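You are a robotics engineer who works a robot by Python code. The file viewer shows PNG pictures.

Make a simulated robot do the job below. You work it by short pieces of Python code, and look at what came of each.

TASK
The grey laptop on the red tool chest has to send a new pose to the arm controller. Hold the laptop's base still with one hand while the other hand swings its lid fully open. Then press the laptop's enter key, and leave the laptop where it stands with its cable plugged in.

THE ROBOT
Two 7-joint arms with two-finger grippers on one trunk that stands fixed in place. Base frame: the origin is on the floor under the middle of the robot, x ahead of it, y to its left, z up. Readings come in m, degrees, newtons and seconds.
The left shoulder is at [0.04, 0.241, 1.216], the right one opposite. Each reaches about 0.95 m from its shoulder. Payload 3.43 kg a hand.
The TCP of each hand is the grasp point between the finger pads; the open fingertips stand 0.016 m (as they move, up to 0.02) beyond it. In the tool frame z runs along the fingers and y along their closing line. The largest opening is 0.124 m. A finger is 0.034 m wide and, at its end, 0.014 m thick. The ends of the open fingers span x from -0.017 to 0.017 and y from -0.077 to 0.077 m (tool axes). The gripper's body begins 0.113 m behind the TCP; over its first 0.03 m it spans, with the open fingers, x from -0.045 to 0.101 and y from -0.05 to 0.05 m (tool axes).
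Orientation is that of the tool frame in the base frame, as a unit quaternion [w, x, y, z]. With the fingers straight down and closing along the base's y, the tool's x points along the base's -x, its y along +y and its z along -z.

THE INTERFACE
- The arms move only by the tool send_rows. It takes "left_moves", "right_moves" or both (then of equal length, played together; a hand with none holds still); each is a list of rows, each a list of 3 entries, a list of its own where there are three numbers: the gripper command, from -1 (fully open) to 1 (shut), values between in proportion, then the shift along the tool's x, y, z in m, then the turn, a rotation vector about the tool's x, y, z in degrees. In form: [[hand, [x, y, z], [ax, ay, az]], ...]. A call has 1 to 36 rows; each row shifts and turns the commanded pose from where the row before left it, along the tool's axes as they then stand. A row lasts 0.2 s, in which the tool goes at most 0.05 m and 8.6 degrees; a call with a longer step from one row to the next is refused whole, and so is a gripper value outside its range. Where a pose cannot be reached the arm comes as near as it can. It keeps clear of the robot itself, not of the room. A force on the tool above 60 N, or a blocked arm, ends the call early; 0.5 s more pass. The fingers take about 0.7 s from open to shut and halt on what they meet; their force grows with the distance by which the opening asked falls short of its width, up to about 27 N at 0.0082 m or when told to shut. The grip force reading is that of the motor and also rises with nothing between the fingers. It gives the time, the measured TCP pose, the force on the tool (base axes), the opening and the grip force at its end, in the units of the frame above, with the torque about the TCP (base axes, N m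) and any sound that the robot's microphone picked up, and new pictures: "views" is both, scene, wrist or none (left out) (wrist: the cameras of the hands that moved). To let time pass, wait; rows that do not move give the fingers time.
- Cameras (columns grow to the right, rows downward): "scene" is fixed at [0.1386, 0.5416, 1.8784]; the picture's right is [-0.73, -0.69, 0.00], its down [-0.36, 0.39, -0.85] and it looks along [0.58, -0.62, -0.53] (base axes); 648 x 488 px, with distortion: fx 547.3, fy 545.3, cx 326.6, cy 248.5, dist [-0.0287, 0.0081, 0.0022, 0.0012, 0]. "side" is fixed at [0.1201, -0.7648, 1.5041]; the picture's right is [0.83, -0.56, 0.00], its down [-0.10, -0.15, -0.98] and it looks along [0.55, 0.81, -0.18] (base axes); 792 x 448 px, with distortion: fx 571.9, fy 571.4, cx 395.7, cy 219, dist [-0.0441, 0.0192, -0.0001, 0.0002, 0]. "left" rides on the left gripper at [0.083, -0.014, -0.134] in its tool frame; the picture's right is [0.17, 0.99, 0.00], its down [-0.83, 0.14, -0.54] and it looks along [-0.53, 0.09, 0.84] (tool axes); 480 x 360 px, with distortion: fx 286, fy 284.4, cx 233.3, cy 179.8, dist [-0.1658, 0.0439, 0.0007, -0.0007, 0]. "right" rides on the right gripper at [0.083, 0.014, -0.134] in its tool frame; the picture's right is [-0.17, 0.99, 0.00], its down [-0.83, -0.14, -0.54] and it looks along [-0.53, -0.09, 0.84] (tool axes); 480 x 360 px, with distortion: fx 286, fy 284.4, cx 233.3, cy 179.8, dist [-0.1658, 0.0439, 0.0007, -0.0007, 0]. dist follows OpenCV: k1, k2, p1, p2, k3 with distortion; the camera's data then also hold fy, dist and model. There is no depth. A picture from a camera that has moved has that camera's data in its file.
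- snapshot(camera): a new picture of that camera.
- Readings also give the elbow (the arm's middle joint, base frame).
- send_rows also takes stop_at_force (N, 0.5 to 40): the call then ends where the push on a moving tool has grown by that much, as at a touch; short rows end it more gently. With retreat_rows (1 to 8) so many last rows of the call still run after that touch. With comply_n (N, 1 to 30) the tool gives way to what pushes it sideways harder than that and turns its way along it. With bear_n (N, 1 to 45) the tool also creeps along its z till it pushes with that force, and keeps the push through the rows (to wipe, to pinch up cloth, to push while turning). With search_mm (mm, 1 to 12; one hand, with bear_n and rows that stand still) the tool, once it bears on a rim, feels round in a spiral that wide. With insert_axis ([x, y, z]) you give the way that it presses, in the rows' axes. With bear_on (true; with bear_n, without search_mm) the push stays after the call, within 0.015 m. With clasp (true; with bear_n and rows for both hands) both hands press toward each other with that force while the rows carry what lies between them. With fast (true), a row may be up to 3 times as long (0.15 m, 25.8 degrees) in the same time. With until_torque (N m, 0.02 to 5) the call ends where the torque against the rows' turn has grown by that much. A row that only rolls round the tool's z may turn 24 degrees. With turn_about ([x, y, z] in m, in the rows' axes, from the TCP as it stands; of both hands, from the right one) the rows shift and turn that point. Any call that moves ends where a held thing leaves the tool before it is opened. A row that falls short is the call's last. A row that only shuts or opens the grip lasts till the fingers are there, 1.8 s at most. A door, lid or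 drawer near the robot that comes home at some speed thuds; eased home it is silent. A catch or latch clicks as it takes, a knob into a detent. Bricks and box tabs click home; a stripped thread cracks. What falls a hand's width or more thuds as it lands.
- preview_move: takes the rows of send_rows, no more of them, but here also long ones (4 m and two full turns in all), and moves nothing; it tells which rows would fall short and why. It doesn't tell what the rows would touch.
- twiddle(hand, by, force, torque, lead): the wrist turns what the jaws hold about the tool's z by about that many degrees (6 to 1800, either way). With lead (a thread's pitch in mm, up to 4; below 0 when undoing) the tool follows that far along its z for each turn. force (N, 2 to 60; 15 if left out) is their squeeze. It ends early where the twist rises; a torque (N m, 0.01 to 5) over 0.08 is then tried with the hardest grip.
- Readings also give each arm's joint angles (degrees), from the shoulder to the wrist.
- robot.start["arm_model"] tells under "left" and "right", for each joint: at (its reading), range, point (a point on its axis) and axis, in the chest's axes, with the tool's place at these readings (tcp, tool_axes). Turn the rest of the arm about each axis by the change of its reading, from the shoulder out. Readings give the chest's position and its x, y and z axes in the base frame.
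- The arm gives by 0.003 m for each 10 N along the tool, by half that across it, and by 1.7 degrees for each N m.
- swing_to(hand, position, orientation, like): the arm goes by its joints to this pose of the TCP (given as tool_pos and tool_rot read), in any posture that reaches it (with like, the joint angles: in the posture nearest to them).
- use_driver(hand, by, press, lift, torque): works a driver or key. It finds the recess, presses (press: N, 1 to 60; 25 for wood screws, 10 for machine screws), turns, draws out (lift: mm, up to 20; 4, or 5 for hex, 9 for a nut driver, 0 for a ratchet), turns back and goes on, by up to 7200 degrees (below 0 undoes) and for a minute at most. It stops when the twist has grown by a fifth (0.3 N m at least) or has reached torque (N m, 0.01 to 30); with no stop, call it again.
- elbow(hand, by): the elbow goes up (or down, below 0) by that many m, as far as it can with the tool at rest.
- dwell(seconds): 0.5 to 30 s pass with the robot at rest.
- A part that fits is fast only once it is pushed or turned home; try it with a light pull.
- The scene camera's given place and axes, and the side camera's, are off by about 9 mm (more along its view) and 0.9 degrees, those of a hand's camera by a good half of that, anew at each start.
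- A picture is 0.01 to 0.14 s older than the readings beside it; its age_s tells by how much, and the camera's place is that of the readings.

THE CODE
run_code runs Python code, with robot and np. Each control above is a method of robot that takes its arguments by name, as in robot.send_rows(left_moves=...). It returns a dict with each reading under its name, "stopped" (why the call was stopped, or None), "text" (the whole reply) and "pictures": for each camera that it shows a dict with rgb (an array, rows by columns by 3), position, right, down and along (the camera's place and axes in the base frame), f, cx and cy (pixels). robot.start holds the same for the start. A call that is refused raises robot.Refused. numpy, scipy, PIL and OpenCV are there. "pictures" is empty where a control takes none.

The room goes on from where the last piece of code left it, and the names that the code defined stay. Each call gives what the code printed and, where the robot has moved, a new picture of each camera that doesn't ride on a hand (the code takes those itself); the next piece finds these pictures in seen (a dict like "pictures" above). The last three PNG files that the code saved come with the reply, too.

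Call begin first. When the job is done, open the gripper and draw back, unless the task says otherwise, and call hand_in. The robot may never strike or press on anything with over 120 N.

Request:
begin()

```text
The code runs in /workdir/runs/start0.
time: 0.0
left_tool_pos: [0.3958, 0.1278, 1.4824]
left_tool_rot: [0.0, 0.0, 1.0, 0.0]
left_ft_force: [0.9, -0.2, 0.1]
left_torque: [-0.02, -0.01, 0.01]
left_width: 0.1241
left_gripper_force: 0.0
left_joint angles: [159.2, 15.1, -119.3, 61.0, -103.2, 163.8, 149.7]
left_elbow: [0.1842, 0.3094, 1.5465]
right_tool_pos: [0.3125, -0.1362, 1.4832]
right_tool_rot: [0.0, 0.0, 1.0, 0.001]
right_ft_force: [0.0, -0.2, 0.1]
right_torque: [0.02, 0.01, 0.01]
right_width: 0.124
right_gripper_force: 0.0
right_joint angles: [165.9, 23.2, -113.5, 76.1, -133.6, -160.9, 126.0]
right_elbow: [0.1385, -0.36, 1.5485]
chest position: [-0.0003, -0.0004, 1.2157]
chest axes: [[1.0, 0.0, 0.0], [0.0, 1.0, 0.0], [0.0, 0.0, 1.0]]
at 0 s; pictures: scene, side
```

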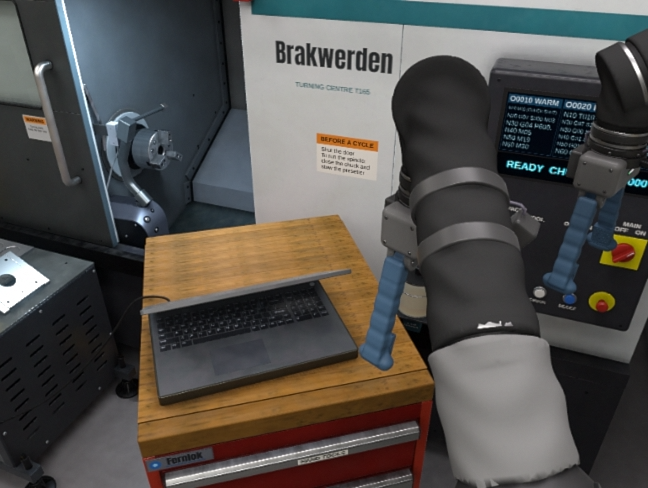

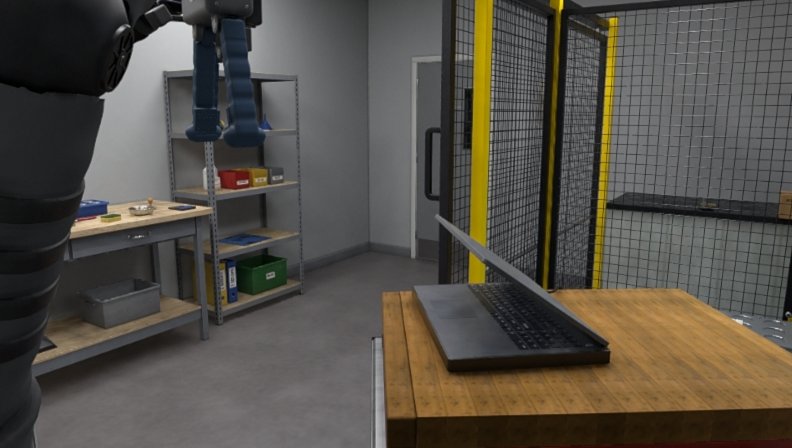

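```python
import json
from PIL import Image
s=robot.start
print(s.keys())
for k,v in s['pictures'].items():
    print(k,{a:(b if a!='rgb' else b.shape) for a,b in v.items()})
print(s['arm_model'])
def save(p,name,sc=2,box=None):
    im=Image.fromarray(np.asarray(p['rgb']).astype(np.uint8))
    if box: im=im.crop(box)
    im=im.resize((int(im.width*sc),int(im.height*sc)),Image.LANCZOS); im.save(name)
L=robot.snapshot(camera='left'); R=robot.snapshot(camera='right')
print(L.keys())
save(L['pictures']['left'],'l.png'); save(R['pictures']['right'],'r.png')
save(s['pictures']['scene'],'s.png',4,(120,200,440,460))
```

```text
dict_keys(['stopped', 'text', 'time', 'left_tool_pos', 'left_tool_rot', 'left_ft_force', 'left_torque', 'left_width', 'left_gripper_force', 'left_joint angles', 'left_elbow', 'right_tool_pos', 'right_tool_rot', 'right_ft_force', 'right_torque', 'right_width', 'right_gripper_force', 'right_joint angles', 'right_elbow', 'chest position', 'chest axes', 'pictures', 'arm_model'])
scene {'position': array([0.1386, 0.5416, 1.8784]), 'right': array([-0.7276, -0.686 ,  0.    ]), 'down': array([-0.3646,  0.3868, -0.847 ]), 'along': array([ 0.581 , -0.6163, -0.5315]), 'f': 547.3, 'cx': 326.6, 'cy': 248.5, 'fy': 545.3, 'dist': array([-0.0287,  0.0081,  0.0022,  0.0012,  0.    ]), 'model': 'radial', 'age_s': 0.042, 'rgb': (488, 648, 3)}
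right {'position': array([ 0.2274, -0.125 ,  1.6168]), 'right': array([0.1661, 0.9861, 0.0015]), 'down': array([ 0.8299, -0.1406,  0.54  ]), 'along': array([ 0.5327, -0.0883, -0.8417]), 'f': 286.0, 'cx': 233.3, 'cy': 179.8, 'fy': 284.4, 'dist': array([-0.1658,  0.0439,  0.0007, -0.0007,  0.    ]), 'model': 'radial', 'age_s': 0.019, 'rgb': (360, 480, 3)}
left {'position': array([0.3116, 0.1123, 1.616 ]), 'right': array([-1.658e-01,  9.862e-01, -1.000e-04]), 'down': array([0.8293, 0.1395, 0.541 ]), 'along': array([ 0.5336,  0.0896, -0.841 ]), 'f': 286.0, 'cx': 233.3, 'cy': 179.8, 'fy': 284.4, 'dist': array([-0.1658,  0.0439,  0.0007, -0.0007,  0.    ]), 'model': 'radial', 'age_s': 0.052, 'rgb': (360, 480, 3)}
side {'position': array([ 0.1201, -0.7648,  1.5041]), 'right': array([ 0.8261, -0.5635,  0.    ]), 'down': array([-0.1018, -0.1492, -0.9836]), 'along': array([ 0.5542,  0.8125, -0.1806]), 'f': 571.9, 'cx': 395.7, 'cy': 219.0, 'fy': 571.4, 'dist': array([-0.0441,  0.0192, -0.0001,  0.0002,  0.    ]), 'model': 'radial', 'age_s': 0.036, 'rgb': (448, 792, 3)}
{'left': {'at': [159.15, 15.06, -119.31, 61.03, -103.18, 163.77, 149.7], 'range': [[-66.0, 170.0], [-23.0, 147.0], [-147.0, 147.0], [2.0, 144.0], [-164.0, 164.0], [-164.0, 164.0], [-172.0, 172.0]], 'point': [[0.04, 0.1683, 0.0], [0.04, 0.2412, 0.0], [0.0778, 0.2698, 0.0992], [0.1827, 0.3101, 0.3317], [0.2518, 0.265, 0.4058], [0.396, 0.1268, 0.5121], [0.396, 0.1268, 0.4571]], 'axis': [[0.0, -1.0, 0.0], [-0.9345, 0.0, 0.3558], [-0.3436, -0.2599, -0.9024], [0.7696, 0.4728, -0.4292], [-0.6373, 0.6108, -0.4699], [-0.437, 0.7477, 0.5001], [-0.0001, 0.0001, 1.0]], 'slides': [False, False, False, False, False, False, False], 'tcp': [0.396, 0.1267, 0.2671], 'tool_axes': [[-1.0, 0.0, -0.0001], [0.0, 1.0, -0.0001], [0.0001, -0.0001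, -1.0]]}, 'right': {'at': [165.86, 23.19, -113.49, 76.14, -133.63, -160.92, 126.04], 'range': [[-66.0, 170.0], [-23.0, 147.0], [-147.0, 147.0], [2.0, 144.0], [-164.0, 164.0], [-164.0, 164.0], [-172.0, 172.0]], 'point': [[0.04, -0.1684, 0.0], [0.04, -0.2413, 0.0], [0.0647, -0.2845, 0.0979], [0.1371, -0.3591, 0.3344], [0.1951, -0.3003, 0.4084], [0.3116, -0.1364, 0.5122], [0.3116, -0.1364, 0.4572]], 'axis': [[0.0, -1.0, 0.0], [0.9697, 0.0, -0.2443], [0.2246, -0.3938, 0.8913], [-0.851, 0.3663, 0.3763], [0.5147, 0.7242, 0.459], [0.7005, 0.5095, -0.4997], [0.0004, 0.0004, -1.0]], 'slides': [False, False, False, False, False, False, False], 'tcp': [0.3117, -0.1363, 0.2672], 'tool_axes': [[-1.0, 0.0002, -0.0004], [0.0002, 1.0, 0.0004], [0.0004, 0.0004, -1.0]]}}
dict_keys(['stopped', 'text', 'taken', 'pictures'])
at 0 s; pictures: l.png, r.png, s.png
```

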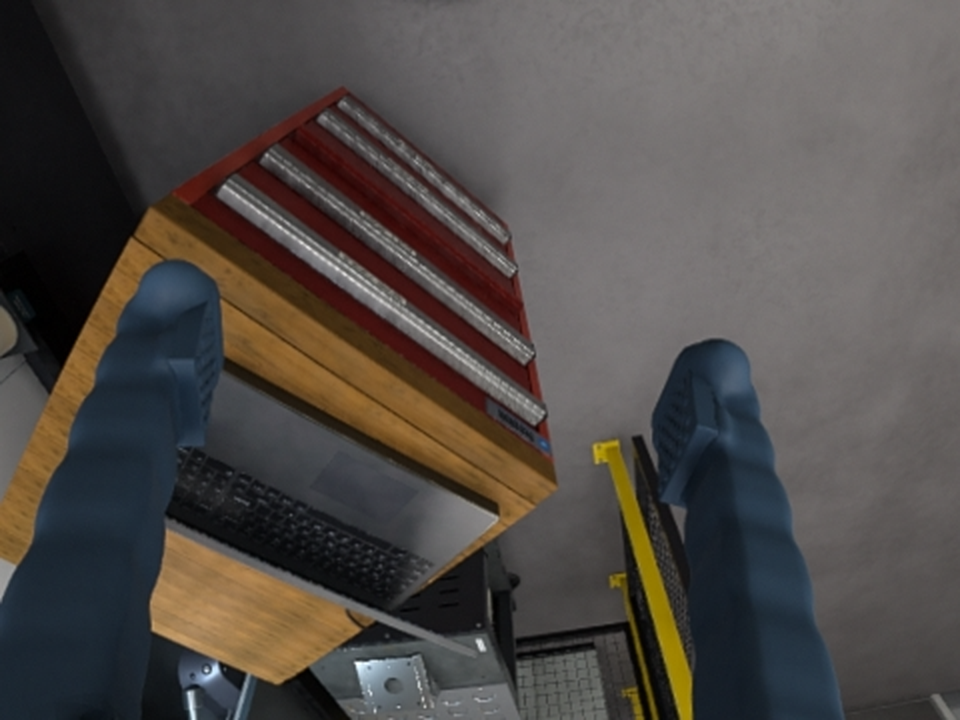

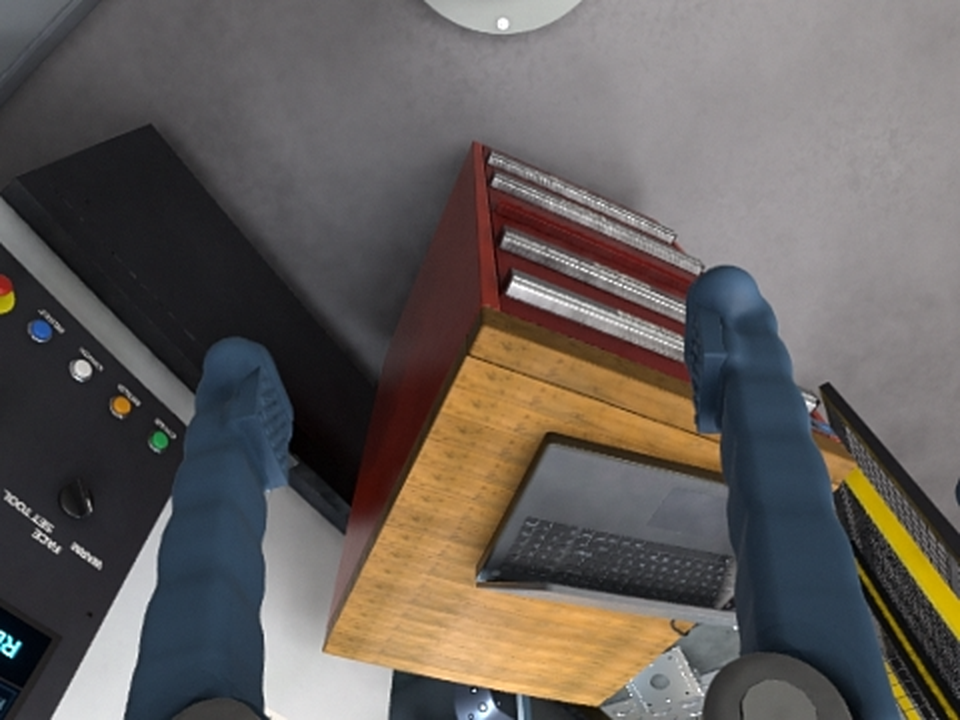

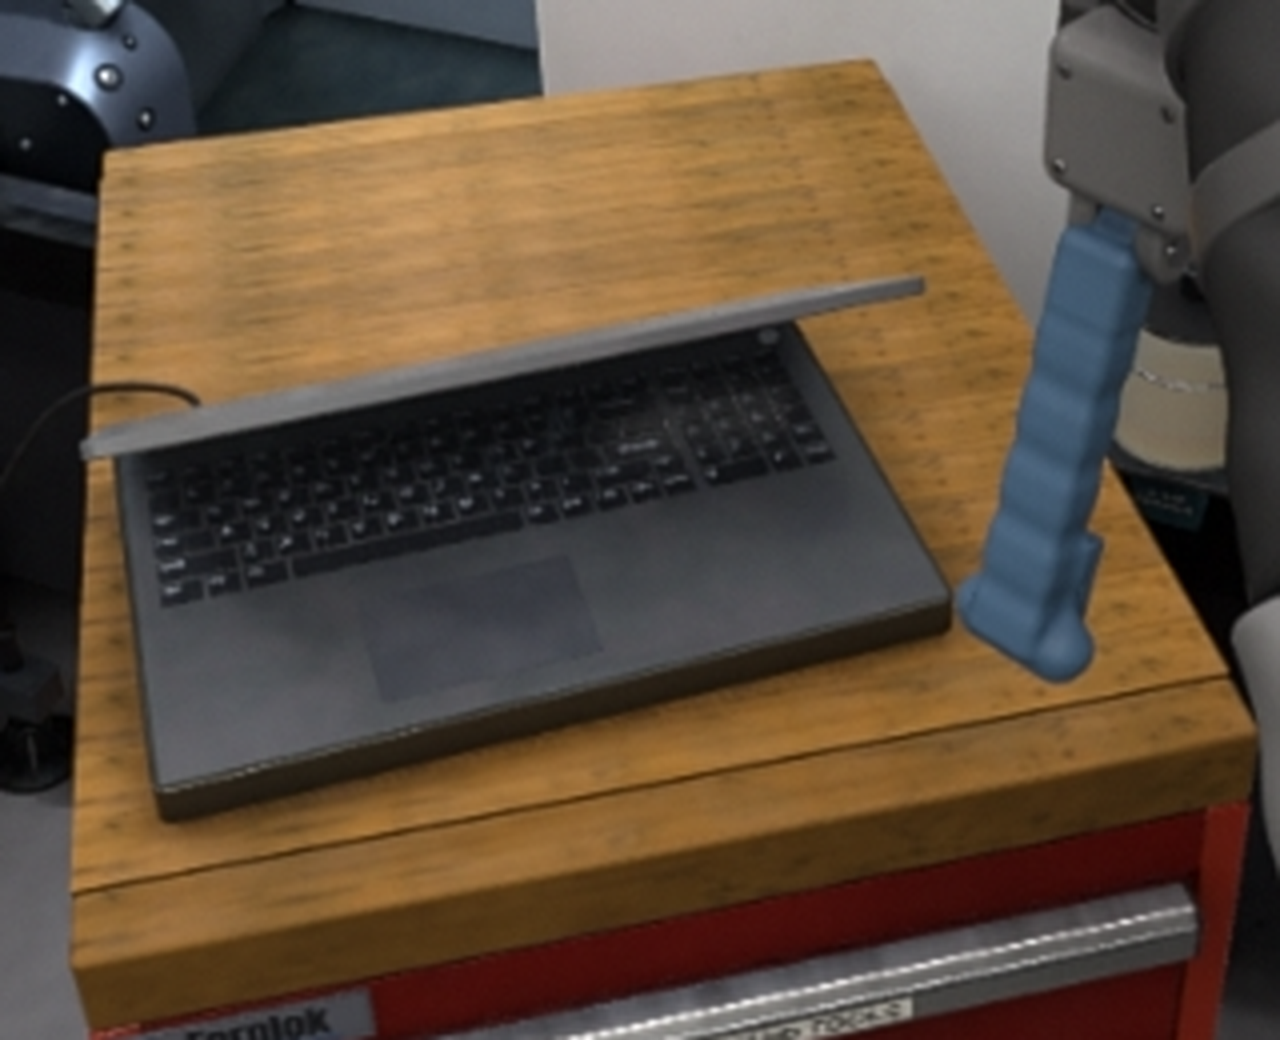

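```python
P0=dict(s['pictures'])
save(P0['side'],'a.png',4,(370,190,690,430))
save(P0['left'],'b.png',5,(60,160,300,350))
save(P0['right'],'c.png',5,(220,190,440,360))
```

```text
at 0 s; pictures: a.png, b.png, c.png
```

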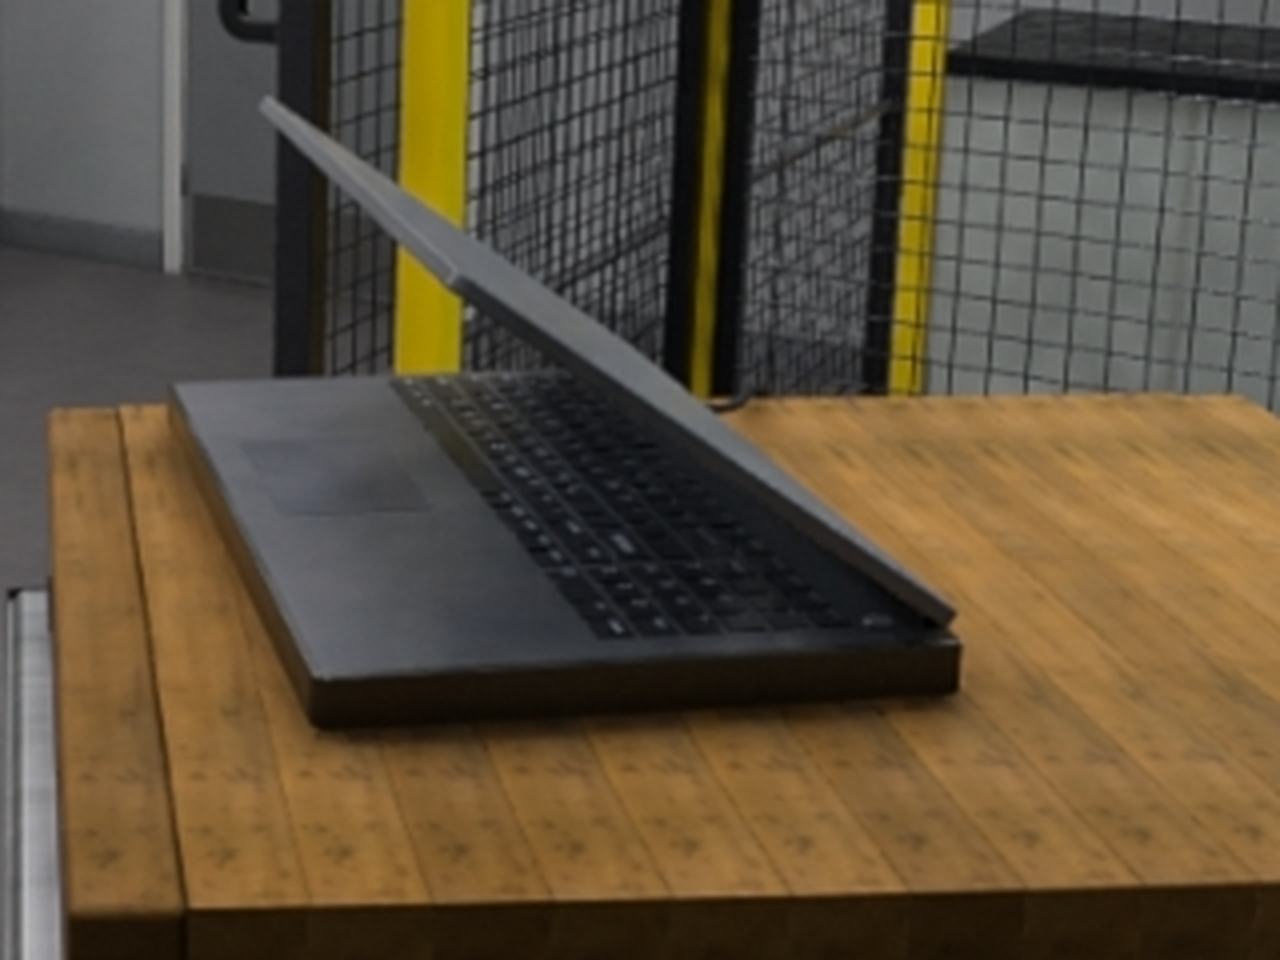

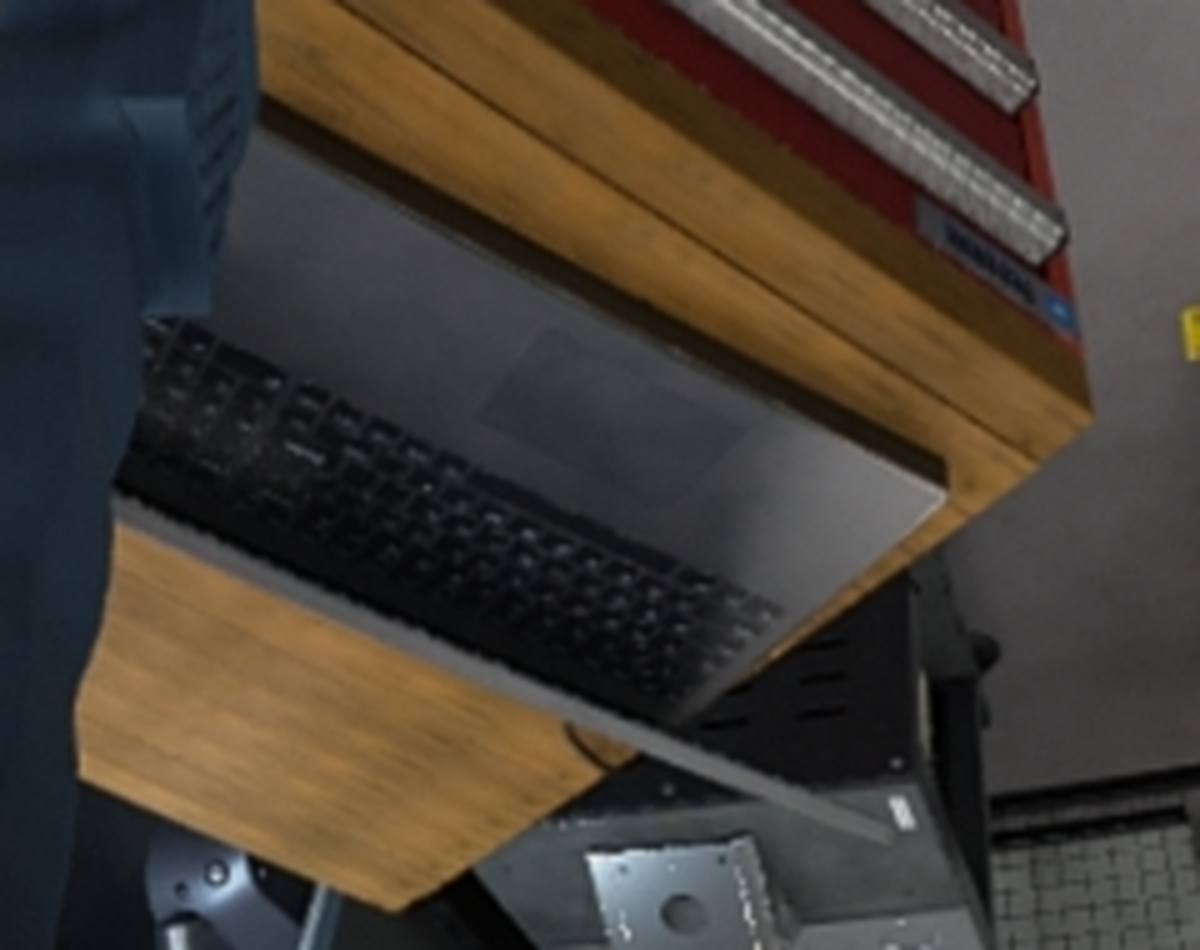

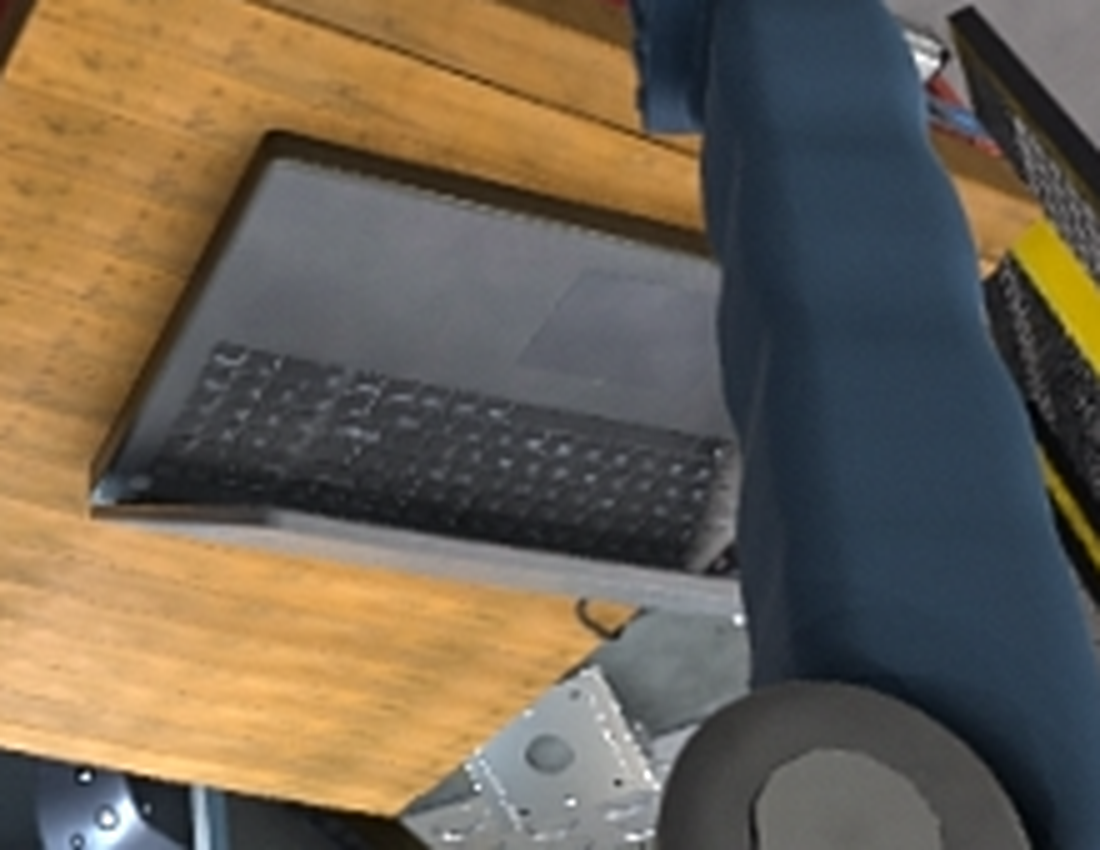

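```python
import cv2
from scipy.spatial.transform import Rotation as Rot
np.set_printoptions(precision=4,suppress=True,linewidth=150)
def KK(p): return np.array([[p['f'],0,p['cx']],[0,p['fy'],p['cy']],[0,0,1.]])
def RR(p): return np.array([p['right'],p['down'],p['along']],float)
def ray(p,uv):
    n=cv2.undistortPointsIter(np.array([[uv]],float),KK(p),np.array(p['dist'],float),None,None,(3,100,1e-9))[0,0]
    d=RR(p).T@np.array([n[0],n[1],1]); return np.array(p['position'],float),d/np.linalg.norm(d)
def proj(p,X):
    X=np.atleast_2d(np.array(X,float)); Xc=(X-p['position'])@RR(p).T
    return cv2.projectPoints(Xc,np.zeros(3),np.zeros(3),KK(p),np.array(p['dist'],float))[0][:,0]
def tri(obs):
    A=np.zeros((3,3));b=np.zeros(3);rs=[]
    for p,uv in obs:
        o,d=ray(p,uv);M=np.eye(3)-np.outer(d,d);A+=M;b+=M@o;rs.append((o,M))
    X=np.linalg.solve(A,b); return X,[round(float(np.linalg.norm(M@(X-o))),4) for o,M in rs]
def onz(p,uv,z):
    o,d=ray(p,uv); return o+d*(z-o[2])/d[2]
def cr(x0,y0,sc): return lambda u,v:(x0+u/sc-0.5,y0+v/sc-0.5)
cS=cr(120,200,4);cD=cr(370,190,4);cL=cr(60,160,5);cR=cr(220,190,5)
S,D,Lc,Rc=P0['scene'],P0['side'],P0['left'],P0['right']
pts={
'FL':[(S,cS(160,790)),(D,cD(172,386)),(Lc,cL(946,490))],
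'FR':[(S,cS(948,592)),(D,cD(316,678)),(Rc,cR(275,160))],
'FRb':[(S,cS(948,630)),(D,cD(316,728)),(Rc,cR(270,130))],
'BR':[(D,cD(960,643)),(Rc,cR(92,495))],
'TL':[(S,cS(84,448)),(D,cD(266,104)),(Lc,cL(890,835))],
'TR':[(S,cS(922,285)),(D,cD(452,278)),(Rc,cR(270,517))],
'pw':[(S,cS(768,336)),(D,cD(876,620)),(Rc,cR(140,484))],
'tFL':[(S,cS(75,965)),(D,cD(50,410)),(Lc,cL(1094,418))],
'tFR':[(S,cS(1255,725)),(D,cD(66,912)),(Rc,(241.5,153.5))],
'tBL':[(S,cS(105,153)),(D,cD(1240,396)),(Lc,cL(395,912)),(Rc,cR(400,818))],
'tBR':[(S,cS(873,60)),(Rc,(161,325))],
}
X0={}
for k,o in pts.items():
    X0[k],e=tri(o);print(k,X0[k],e)
```

```text
FL [0.8483 0.2411 1.1199] [0.0066, 0.0039, 0.0032]
FR [ 0.6689 -0.1051  1.1195] [0.0035, 0.0026, 0.0027]
FRb [ 0.6687 -0.1046  1.0968] [0.0056, 0.0037, 0.0031]
BR [ 0.9176 -0.2273  1.1144] [0.0027, 0.0027]
TL [0.8963 0.2189 1.2816] [0.0071, 0.0027, 0.0055]
TR [ 0.7119 -0.1286  1.2802] [0.0057, 0.0051, 0.0023]
pw [ 0.8927 -0.2002  1.1221] [0.0061, 0.0044, 0.0046]
tFL [0.8118 0.3122 1.0936] [0.0066, 0.0041, 0.0031]
tFR [ 0.5104 -0.157   1.0899] [0.0035, 0.0071, 0.0105]
tBL [ 1.4172 -0.0641  1.096 ] [0.0093, 0.0059, 0.0079, 0.0089]
tBR [ 1.0948 -0.5206  1.1037] [0.002, 0.002]
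at 0 s; pictures: none, as the robot has not moved
```

```python
print('blue',tri([(S,(569,298)),(Rc,(20,165))]))
print('white',tri([(S,(538,293)),(Rc,(40,185))]))
print('estop',tri([(S,(601,303)),(Rc,(1,146))]))
st=dict(s)
def upd(r):
    global st
    for k,v in r.items():
        if k!='pictures': st[k]=v
    return r
def pose(h):
    q=st[h+'_tool_rot']; return np.array(st[h+'_tool_pos'],float),Rot.from_quat([q[1],q[2],q[3],q[0]])
def quat(R):
    q=R.as_quat(); return [float(q[3]),float(q[0]),float(q[1]),float(q[2])]
def ori(head,pitch,roll=0):
    # fingers toward heading (deg from +x to +y), pitched down; roll 0: camera on top
    h,p=np.radians(head),np.radians(pitch)
    z=np.array([np.cos(h)*np.cos(p),np.sin(h)*np.cos(p),-np.sin(p)])
    x=np.array([np.cos(h)*np.sin(p),np.sin(h)*np.sin(p),np.cos(p)])
    return Rot.from_matrix(np.array([x,np.cross(z,x),z]).T)*Rot.from_rotvec([0,0,np.radians(roll)])
grip={'left':-1,'right':-1}
def rows_to(h,way,step=0.03,astep=6,start=None,g=None):
    p,R=start or pose(h); rows=[]
    g=grip[h] if g is None else g
    for p1,R1 in way:
        p1=np.array(p1,float); rv=(R.inv()*R1).as_rotvec()
        n=max(1,int(np.ceil(max(np.linalg.norm(p1-p)/step,np.degrees(np.linalg.norm(rv))/astep))))
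        d=(p1-p)/n
        for i in range(n):
            rows.append([g,[float(a) for a in R.inv().apply(d)],[float(a) for a in np.degrees(rv/n)]])
            R=R*Rot.from_rotvec(rv/n)
        p=p1
    return rows
def show(h):
    p,R=pose(h);m=R.as_matrix()
    print(h,'t',st['time'],'p',p,'z',m[:,2],'x',m[:,0],'F',st[h+'_ft_force'],'T',st[h+'_torque'],'w',st[h+'_width'],'\n   q',st[h+'_joint angles'],'el',st[h+'_elbow'],'stopped',st['stopped'])
def go(h,p,R=None,step=0.03,astep=6,**kw):
    R=pose(h)[1] if R is None else R
    rows=rows_to(h,[(p,R)],step,astep)
    for i in range(0,len(rows),36):
        r=upd(robot.send_rows(**{h+'_moves':rows[i:i+36]},**kw))
        if r['stopped']: break
    show(h); return r
def pv(h,way):
    rows=rows_to(h,way,step=0.3,astep=45)
    r=robot.preview_move(**{h+'_moves':rows}); print(r['text']); return r
def snap(c): return robot.snapshot(camera=c)['pictures'][c]
FL,FR=X0['FL'],X0['FR']
U=(FR-FL);U[2]=0;W=np.linalg.norm(U);U/=W;V=np.cross([0,0,1],U);Z=np.array([0,0,1.])
print(U,V,W)
def lap(u,v,z=0): return FL+U*u+V*v+Z*z
for k in X0: d=X0[k]-FL; print(k,round(d@U,4),round(d@V,4),round(d[2],4))
pv('left',[([0.55,0.15,1.35],ori(-25,30,0))])
pv('left',[([0.55,0.15,1.35],ori(-25,30,180))])
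pv('right',[([0.55,-0.2,1.35],ori(5,10,0))])
pv('right',[([0.55,-0.2,1.35],ori(5,10,180))])
```

```text
blue (array([ 0.4751, -0.768 ,  0.9818]), [0.0052, 0.0052])
white (array([ 0.5539, -0.7534,  0.9678]), [0.0062, 0.0062])
estop (array([ 0.3978, -0.7618,  1.0111]), [0.0082, 0.0082])
[-0.46   -0.8879  0.    ] [ 0.8879 -0.46    0.    ] 0.38996084279842796
FL 0.0 0.0 0.0
FR 0.39 0.0 -0.0004
FRb 0.3896 -0.0004 -0.0231
BR 0.3841 0.277 -0.0055
TL -0.0024 0.0529 0.1617
TR 0.391 0.049 0.1603
pw 0.3714 0.2425 0.0022
tFL -0.0463 -0.0651 -0.0263
tFR 0.5089 -0.1168 -0.03
tBL 0.0093 0.6456 -0.0239
tBR 0.563 0.5693 -0.0162
left hand would fall short: row 1, 2, 3, 4 (row 1: joint 6, 7 at its end (1 is at the shoulder); short by 0.032 m and 25.0 degrees; another posture of the arm reaches the last pose)
every row is in reach
right hand would fall short: row 2, 3, 4 (row 2: joint 1, 5 at its end (1 is at the shoulder); short by 0.069 m and 44.0 degrees; another posture of the arm reaches the last pose)
right hand would fall short: row 1, 2 (row 1: joint 5, 6 at its end (1 is at the shoulder); short by 0.071 m and 20.0 degrees; another posture of the arm reaches the last pose)
at 0 s; pictures: scene, side
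```

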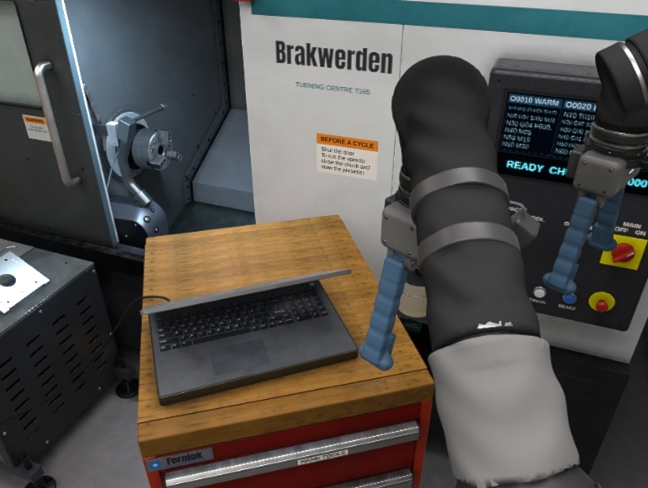

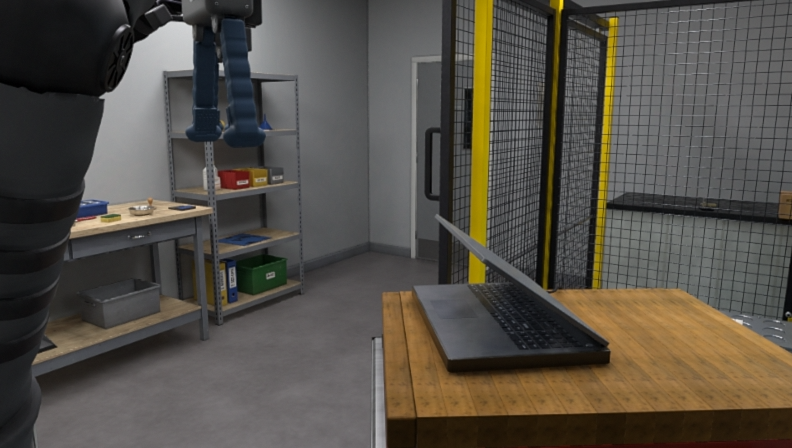

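```python
from scipy.optimize import least_squares
AM=s['arm_model'];CH=np.array(s['chest position'])
def fk(h,q,full=False):
    m=AM[h];R=np.eye(3);t=np.zeros(3);P=[]
    for i in range(7):
        a=np.array(m['axis'][i]);a=a/np.linalg.norm(a);p=np.array(m['point'][i])
        P.append(R@p+t+CH)
        Ri=Rot.from_rotvec(a*np.radians(q[i]-m['at'][i])).as_matrix()
        t=t+R@(p-Ri@p);R=R@Ri
    pos=R@np.array(m['tcp'])+t+CH;Rt=R@np.array(m['tool_axes']).T
    return (pos,Rt,P) if full else (pos,Rt)
def ik(h,p,R,q0,w=1e-5):
    rg=np.array(AM[h]['range']);q0=np.clip(q0,rg[:,0]+1,rg[:,1]-1)
    def f(q):
        a,b=fk(h,q);return np.r_[a-p,0.3*Rot.from_matrix(R.as_matrix().T@b).as_rotvec(),w*(q-q0)]
    r=least_squares(f,q0,bounds=(rg[:,0],rg[:,1]),max_nfev=60);return r.x,np.linalg.norm(r.fun[:6])
rng=np.random.default_rng(0)
def sols(h,p,R,n=14):
    rg=np.array(AM[h]['range']);out=[]
    for i in range(n):
        q,e=ik(h,np.array(p),R,rng.uniform(rg[:,0]*0.8,rg[:,1]*0.8))
        if e<0.002: out.append((np.min(np.minimum(q-rg[:,0],rg[:,1]-q)),q))
    out.sort(key=lambda a:-a[0])
    for m,q in out[:6]: print(round(m),q.round(0),fk(h,q,1)[2][3].round(2))
print('L hold');sols('left',lap(0.29,0.03,0.016),ori(-27,50,0))
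print('R start');sols('right',lap(0.375,0.06,0.13),ori(0,0,0))
print('R end');sols('right',[0.96,-0.25,1.25],ori(0,0,0))
```

```text
L hold
36 [ 112.   13. -109.   71. -103.   58.   20.] [0.38 0.29 1.34]
30 [ 116.   11. -117.   71.  -94.   52.   21.] [0.37 0.28 1.36]
27 [  76.    4.  -44.   71.   75. -105. -127.] [0.4  0.24 1.15]
16 [  86.   11.  -65.   71. -148.   91.    1.] [0.4  0.28 1.21]
12 [  84.   10.  -61.   71. -152.   94.   -1.] [0.4  0.28 1.2 ]
3 [  80.    8.  -53.   71. -161.  100.   -7.] [0.4  0.26 1.17]
R start
36 [  52.   13.  -33.  108.   13.  -83. -118.] [ 0.34 -0.31  1.02]
36 [ 65.  26. -52. 108.  20. -86. -97.] [ 0.35 -0.38  1.09]
21 [ 45.  -2. -18. 108. 143.  77.  -3.] [ 0.32 -0.22  0.98]
17 [ 44.  -6. -15. 108. 142.  76.  -8.] [ 0.31 -0.2   0.97]
9 [  42.  -14.   -8.  108.    2.  -72. -156.] [ 0.3  -0.15  0.97]
R end
39 [ 96.  20. -99.  41.  14. -24. -83.] [ 0.39 -0.34  1.25]
38 [  80.   15.  -47.   41.   14.  -27. -130.] [ 0.4  -0.32  1.17]
at 0 s; pictures: none, as the robot has not moved
```

```python
pl,Rl=np.array([0.58,0.16,1.36]),ori(-27,40,0)
ql,e=ik('left',pl,Rl,np.array([112,25,-109,90,-103,58,20.]));print(ql,e)
pr,Rr=np.array([0.55,-0.3,1.38]),ori(10,10,0)
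qr,e=ik('right',pr,Rr,np.array([65,26,-52,108,20,-86,-97.]));print(qr,e)
for h,q1 in(('left',ql),('right',qr)):
    q0=np.array(st[h+'_joint angles'])
    for t in np.linspace(0,1,9):
        p,R,P=fk(h,q0+(q1-q0)*t,1);print(h,p.round(2),R[:,2].round(2),P[3].round(2),P[5].round(2))
```

```text
[ 137.7446   48.8075 -101.6666  104.1001  -99.8819   74.079    12.3898] 8.209207354638457e-07
[  75.5792   65.4813  -29.5133  129.3881   82.6259  -89.4974 -108.8185] 1.1835857483227401e-05
left [0.4  0.13 1.48] [ 0. -0. -1.] [0.18 0.31 1.55] [0.4  0.13 1.73]
left [0.43 0.16 1.46] [ 0.07  0.06 -1.  ] [0.19 0.34 1.54] [0.41 0.14 1.7 ]
left [0.46 0.18 1.43] [ 0.16  0.08 -0.98] [0.2  0.36 1.52] [0.42 0.16 1.67]
left [0.49 0.19 1.41] [ 0.26  0.08 -0.96] [0.21 0.39 1.51] [0.43 0.18 1.65]
left [0.52 0.2  1.39] [ 0.37  0.04 -0.93] [0.22 0.41 1.49] [0.43 0.19 1.62]
left [0.55 0.2  1.38] [ 0.47 -0.03 -0.88] [0.22 0.43 1.47] [0.43 0.2  1.59]
left [0.57 0.19 1.37] [ 0.56 -0.12 -0.82] [0.23 0.46 1.45] [0.43 0.22 1.57]
left [0.58 0.18 1.36] [ 0.63 -0.23 -0.74] [0.23 0.48 1.43] [0.42 0.23 1.54]
left [0.58 0.16 1.36] [ 0.68 -0.35 -0.64] [0.22 0.5  1.41] [0.41 0.25 1.52]
right [ 0.31 -0.14  1.48] [ 0.  0. -1.] [ 0.14 -0.36  1.55] [ 0.31 -0.14  1.73]
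right [ 0.2  -0.09  1.49] [-0.61  0.23 -0.76] [ 0.19 -0.39  1.52] [ 0.35 -0.14  1.68]
right [ 0.13 -0.13  1.59] [-0.97  0.11 -0.19] [ 0.23 -0.42  1.47] [ 0.37 -0.16  1.64]
right [ 0.16 -0.24  1.69] [-0.89 -0.22  0.39] [ 0.26 -0.45  1.42] [ 0.38 -0.19  1.59]
right [ 0.28 -0.35  1.73] [-0.43 -0.54  0.72] [ 0.28 -0.48  1.37] [ 0.39 -0.22  1.56]
right [ 0.42 -0.42  1.69] [ 0.17 -0.67  0.72] [ 0.28 -0.5   1.32] [ 0.38 -0.26  1.52]
right [ 0.53 -0.43  1.6 ] [ 0.69 -0.55  0.47] [ 0.26 -0.53  1.27] [ 0.36 -0.29  1.48]
right [ 0.58 -0.38  1.48] [ 0.96 -0.23  0.13] [ 0.24 -0.55  1.23] [ 0.34 -0.32  1.45]
right [ 0.55 -0.3   1.38] [ 0.97  0.17 -0.17] [ 0.21 -0.57  1.2 ] [ 0.31 -0.34  1.42]
at 0 s; pictures: none, as the robot has not moved
```

```python
pr,Rr=np.array([0.56,-0.28,1.40]),ori(10,20,0)
qr,e=ik('right',pr,Rr,np.array([90,30,-70,115,20,-86,-80.]));print(qr,e,fk('right',qr,1)[2][3])
try:
    r=upd(robot.swing_to(hand='right',position=list(map(float,pr)),orientation=quat(Rr),like=list(map(float,qr))));print(r['text'])
except robot.Refused as ex: print('refused',ex)
try:
    r=upd(robot.swing_to(hand='left',position=list(map(float,pl)),orientation=quat(Rl),like=list(map(float,ql))));print(r['text'])
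except robot.Refused as ex: print('refused',ex)
L1,R1=snap('left'),snap('right');save(L1,'l.png');save(R1,'r.png')
```

```text
[  99.1568   61.4715  -49.449   119.902    96.8574  -98.28   -105.0914] 2.0123925156994633e-05 [ 0.2298 -0.5521  1.2669]
refused it found no way there; nothing moved
time: 3.2
left_tool_pos: [0.579, 0.1597, 1.3606]
left_tool_rot: [0.098, 0.881, -0.213, 0.412]
left_ft_force: [0.3, 0.5, 0.7]
left_torque: [-0.01, 0.0, 0.01]
left_width: 0.1241
left_gripper_force: 0.0
left_joint angles: [135.7, 49.0, -98.8, 104.3, -102.0, 76.1, 12.2]
left_elbow: [0.2271, 0.4959, 1.4035]
right_tool_pos: [0.3125, -0.1363, 1.4832]
right_tool_rot: [0.0, 0.0, 1.0, 0.001]
right_ft_force: [0.7, -0.6, -0.2]
right_torque: [-0.01, 0.0, -0.01]
right_width: 0.124
right_gripper_force: 0.1
right_joint angles: [165.9, 23.2, -113.5, 76.1, -133.6, -160.9, 126.0]
right_elbow: [0.1385, -0.36, 1.5485]
chest position: [-0.0003, -0.0004, 1.2157]
chest axes: [[1.0, 0.0, 0.0], [0.0, 1.0, 0.0], [0.0, 0.0, 1.0]]
at 3 s; pictures: scene, side, l.png, r.png
```

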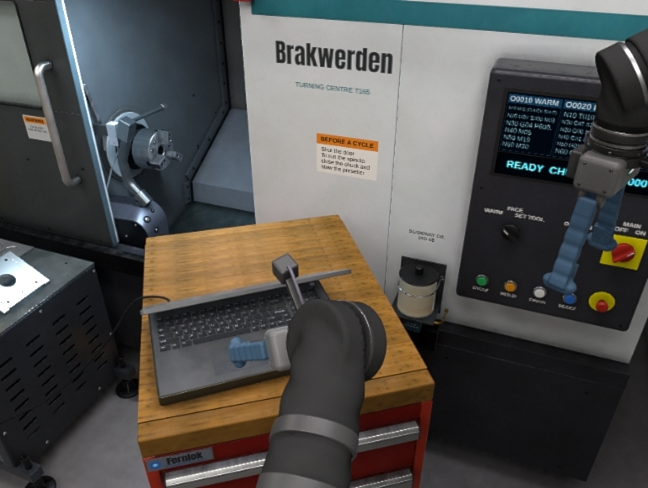

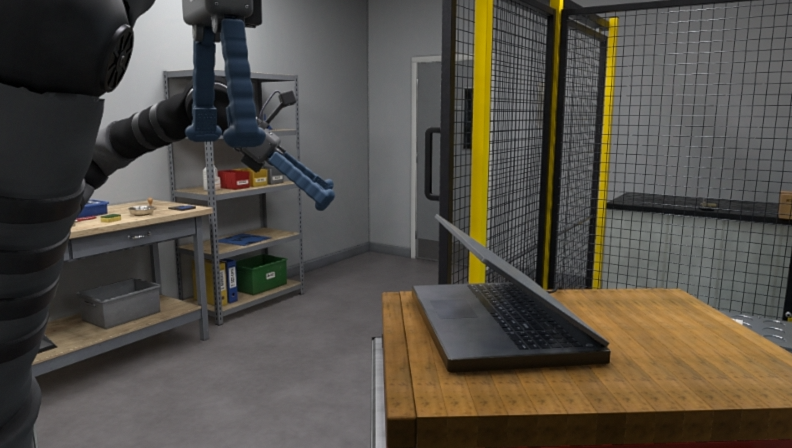

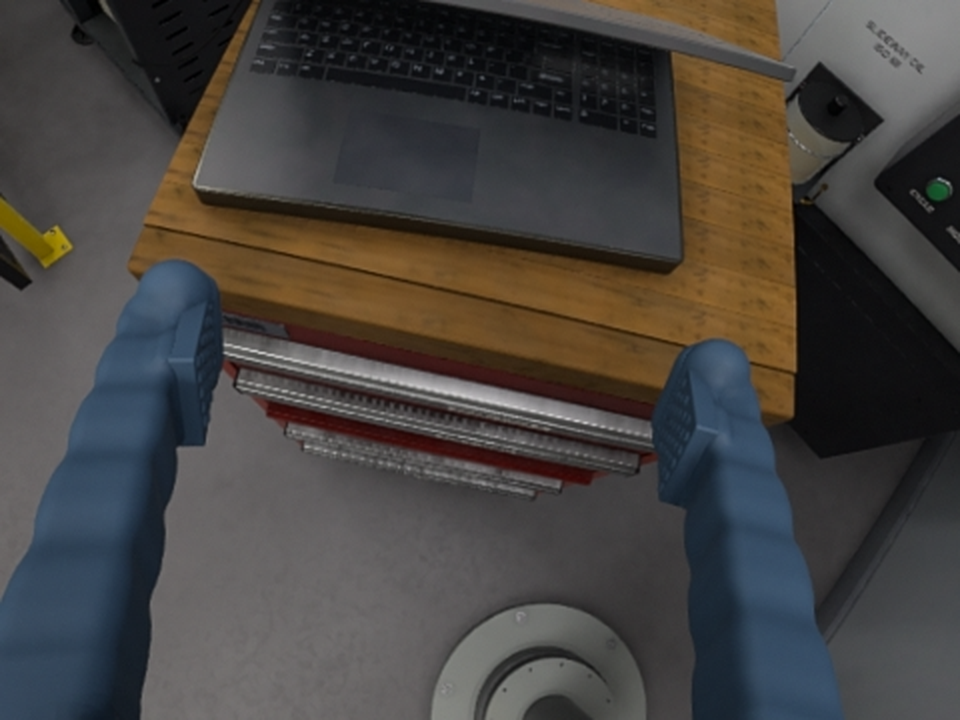

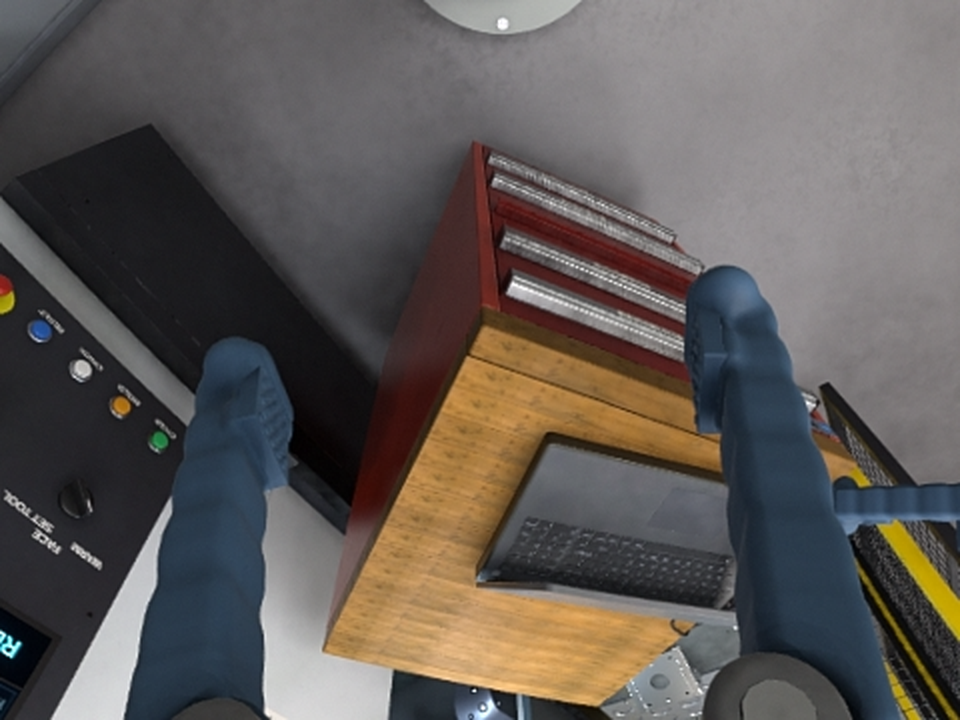

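```python
q0=np.array(st['right_joint angles'])
qB,e=ik('right',pr,Rr,np.array([130,45,-100,110,-100,74,12.]));print(qB,e)
qm=np.array([140,40,-105,60,-120,-10,60.])
for a,b in((q0,qm),(qm,qB)):
    for t in np.linspace(0,1,7):
        p,R,P=fk('right',a+(b-a)*t,1);print(p.round(2),R[:,2].round(2),P[3].round(2),P[5].round(2))
    print()
# working range in this branch
q=qB.copy()
for p,R in [(lap(0.375,0.0,0.13),ori(5,0)),(lap(0.375,0.06,0.13),ori(5,0)),(lap(0.38,0.15,0.2),ori(5,0)),(lap(0.38,0.27,0.2),ori(0,0)),(lap(0.38,0.34,0.13),ori(0,0))]:
    q,e=ik('right',p,R,q);print(p,q.round(0),round(e,4),fk('right',q,1)[2][3])
```

```text
[ 138.3461   66.8327  -97.0554  119.8922 -126.85     75.2084   30.4331] 1.675919362459066e-06
[ 0.31 -0.14  1.48] [ 0.  0. -1.] [ 0.14 -0.36  1.55] [ 0.31 -0.14  1.73]
[ 0.28 -0.07  1.51] [-0.25  0.42 -0.87] [ 0.16 -0.38  1.54] [ 0.34 -0.17  1.73]
[ 0.29 -0.02  1.59] [-0.36  0.77 -0.52] [ 0.18 -0.39  1.52] [ 0.38 -0.21  1.72]
[ 0.34 -0.02  1.69] [-0.29  0.96 -0.06] [ 0.2  -0.41  1.5 ] [ 0.41 -0.25  1.71]
[ 0.43 -0.06  1.78] [-0.04  0.93  0.36] [ 0.21 -0.42  1.48] [ 0.44 -0.29  1.69]
[ 0.55 -0.16  1.81] [0.31 0.73 0.61] [ 0.23 -0.44  1.46] [ 0.47 -0.33  1.67]
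[ 0.66 -0.27  1.79] [0.66 0.42 0.62] [ 0.24 -0.45  1.44] [ 0.5  -0.38  1.64]

[ 0.66 -0.27  1.79] [0.66 0.42 0.62] [ 0.24 -0.45  1.44] [ 0.5  -0.38  1.64]
[ 0.67 -0.28  1.74] [0.78 0.37 0.5 ] [ 0.23 -0.48  1.43] [ 0.48 -0.37  1.62]
[ 0.67 -0.28  1.68] [0.87 0.34 0.35] [ 0.22 -0.5   1.41] [ 0.46 -0.36  1.59]
[ 0.66 -0.27  1.61] [0.93 0.31 0.18] [ 0.2  -0.52  1.4 ] [ 0.43 -0.35  1.57]
[ 0.64 -0.27  1.54] [0.96 0.27 0.  ] [ 0.19 -0.54  1.38] [ 0.4  -0.34  1.54]
[ 0.61 -0.27  1.47] [ 0.96  0.22 -0.17] [ 0.17 -0.55  1.36] [ 0.37 -0.33  1.51]
[ 0.56 -0.28  1.4 ] [ 0.93  0.16 -0.34] [ 0.16 -0.57  1.34] [ 0.33 -0.32  1.48]

[ 0.6758 -0.0918  1.2499] [ 148.    5. -147.  114. -164.   67.  122.] 0.0521 [ 0.2536 -0.2562  1.5143]
[ 0.7291 -0.1194  1.2499] [ 143.   11. -147.  104. -164.   58.  117.] 0.0571 [ 0.2814 -0.2932  1.4878]
[ 0.8067 -0.1653  1.3199] [ 130.   27. -131.   87. -164.   45.   95.] 0.0304 [ 0.3101 -0.3856  1.4189]
[ 0.9132 -0.2205  1.3199] [ 119.   19. -133.   58. -164.   31.  101.] 0.009 [ 0.3608 -0.3377  1.3666]
[ 0.9754 -0.2527  1.2499] [  94.   13.  -95.   25. -164.   14.   73.] 0.0065 [ 0.403  -0.292   1.2402]
at 3 s; pictures: none, as the robot has not moved
```

```python
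qA=qr.copy()
qm1=np.array([135,40,-95,70,-110,-25,70.]); qm2=np.array([120,45,-80,85,60,-30,-70.])
for a,b in((q0,qm1),(qm1,qm2),(qm2,qA)):
    for t in np.linspace(0,1,7):
        p,R,P=fk('right',a+(b-a)*t,1);print(p.round(2),R[:,2].round(2),P[3].round(2),P[5].round(2))
    print()
q=qA.copy()
for p,R in [(lap(0.375,0.0,0.13),ori(5,0)),(lap(0.375,0.06,0.13),ori(5,0)),(lap(0.38,0.15,0.2),ori(5,0)),(lap(0.38,0.27,0.2),ori(0,0)),(lap(0.38,0.34,0.13),ori(0,0))]:
    q,e=ik('right',p,R,q);print(p,q.round(0),round(e,4),fk('right',q,1)[2][3])
```

```text
[ 0.31 -0.14  1.48] [ 0.  0. -1.] [ 0.14 -0.36  1.55] [ 0.31 -0.14  1.73]
[ 0.27 -0.07  1.5 ] [-0.29  0.38 -0.88] [ 0.16 -0.38  1.54] [ 0.34 -0.16  1.72]
[ 0.26 -0.02  1.57] [-0.47  0.69 -0.55] [ 0.19 -0.39  1.52] [ 0.37 -0.19  1.71]
[ 0.28 -0.01  1.66] [-0.49  0.86 -0.12] [ 0.21 -0.41  1.5 ] [ 0.4  -0.22  1.69]
[ 0.35 -0.03  1.75] [-0.33  0.89  0.31] [ 0.23 -0.42  1.47] [ 0.43 -0.25  1.67]
[ 0.46 -0.09  1.8 ] [-0.02  0.8   0.61] [ 0.24 -0.44  1.45] [ 0.46 -0.28  1.65]
[ 0.57 -0.16  1.79] [0.35 0.63 0.7 ] [ 0.25 -0.45  1.43] [ 0.49 -0.31  1.62]

[ 0.57 -0.16  1.79] [0.35 0.63 0.7 ] [ 0.25 -0.45  1.43] [ 0.49 -0.31  1.62]
[ 0.58 -0.19  1.8 ] [0.36 0.49 0.79] [ 0.26 -0.46  1.42] [ 0.49 -0.31  1.61]
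[ 0.6  -0.22  1.8 ] [0.45 0.34 0.82] [ 0.27 -0.46  1.4 ] [ 0.49 -0.31  1.59]
[ 0.64 -0.24  1.77] [0.59 0.24 0.77] [ 0.27 -0.47  1.39] [ 0.49 -0.3   1.58]
[ 0.67 -0.25  1.73] [0.74 0.21 0.64] [ 0.27 -0.47  1.38] [ 0.49 -0.3   1.57]
[ 0.7  -0.23  1.67] [0.84 0.27 0.46] [ 0.28 -0.47  1.37] [ 0.49 -0.29  1.56]
[ 0.7  -0.19  1.62] [0.87 0.41 0.28] [ 0.28 -0.48  1.36] [ 0.49 -0.29  1.55]

[ 0.7  -0.19  1.62] [0.87 0.41 0.28] [ 0.28 -0.48  1.36] [ 0.49 -0.29  1.55]
[ 0.69 -0.2   1.58] [0.91 0.38 0.17] [ 0.28 -0.49  1.34] [ 0.47 -0.3   1.53]
[ 0.67 -0.21  1.54] [0.93 0.35 0.06] [ 0.27 -0.51  1.33] [ 0.44 -0.3   1.52]
[ 0.65 -0.23  1.5 ] [ 0.94  0.32 -0.06] [ 0.26 -0.52  1.31] [ 0.42 -0.31  1.52]
[ 0.62 -0.24  1.46] [ 0.94  0.29 -0.16] [ 0.25 -0.53  1.29] [ 0.39 -0.31  1.51]
[ 0.59 -0.26  1.43] [ 0.94  0.23 -0.26] [ 0.24 -0.54  1.28] [ 0.36 -0.32  1.49]
[ 0.56 -0.28  1.4 ] [ 0.93  0.16 -0.34] [ 0.23 -0.55  1.27] [ 0.33 -0.32  1.48]

[ 0.6758 -0.0918  1.2499] [ 77.  34. -69. 118.  28. -92. -80.] 0.0 [ 0.3532 -0.4241  1.1559]
[ 0.7291 -0.1194  1.2499] [ 79.  36. -71. 109.  25. -79. -84.] 0.0 [ 0.3489 -0.4343  1.1666]
[ 0.8067 -0.1653  1.3199] [ 88.  35. -71.  91.  30. -61. -97.] 0.0 [ 0.3565 -0.4282  1.2161]
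[ 0.9132 -0.2205  1.3199] [  92.   26.  -74.   60.   26.  -42. -105.] 0.0 [ 0.3827 -0.3724  1.236 ]
[ 0.9754 -0.2527  1.2499] [  90.   15.  -77.   30.   16.  -18. -109.] 0.0 [ 0.4017 -0.3054  1.2207]
at 3 s; pictures: none, as the robot has not moved
```

```python
pv('right',[([0.45,-0.27,1.5],pose('right')[1])])
go('right',[0.45,-0.27,1.5])
def swq(h,q):
    p,R=fk(h,q)
    try:
        r=upd(robot.swing_to(hand=h,position=list(map(float,p)),orientation=quat(Rot.from_matrix(R)),like=list(map(float,q))));show(h);return not r['stopped']
    except robot.Refused as ex: print('refused',ex);return False
q0=np.array(st['right_joint angles'])
for q in ((q0+qm1)/2,qm1,qm2,qA):
    print('to',fk('right',q)[0])
    if not swq('right',q): break
```

```text
right hand would fall short: row 1 (row 1: joint 3, 6 at its end (1 is at the shoulder); short by 0.037 m and 0.0 degrees; no clear posture reaches the last pose from here; it does with the tool turned by [11.0, -11.0, 0.0] degrees about the base axes)
right t 5.2 p [ 0.4236 -0.244   1.4937] z [ 0.01    0.004  -0.9999] x [-0.9999 -0.004  -0.01  ] F [0.2, -0.7, -0.4] T [0.02, -0.02, -0.01] w 0.124 
   q [165.8, 15.8, -146.1, 55.7, -129.9, -163.7, 93.2] el [0.1534, -0.3245, 1.5554] stopped None
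to [ 0.4158 -0.0239  1.6363]
refused it found no way there; nothing moved
at 5 s; pictures: scene, side
```

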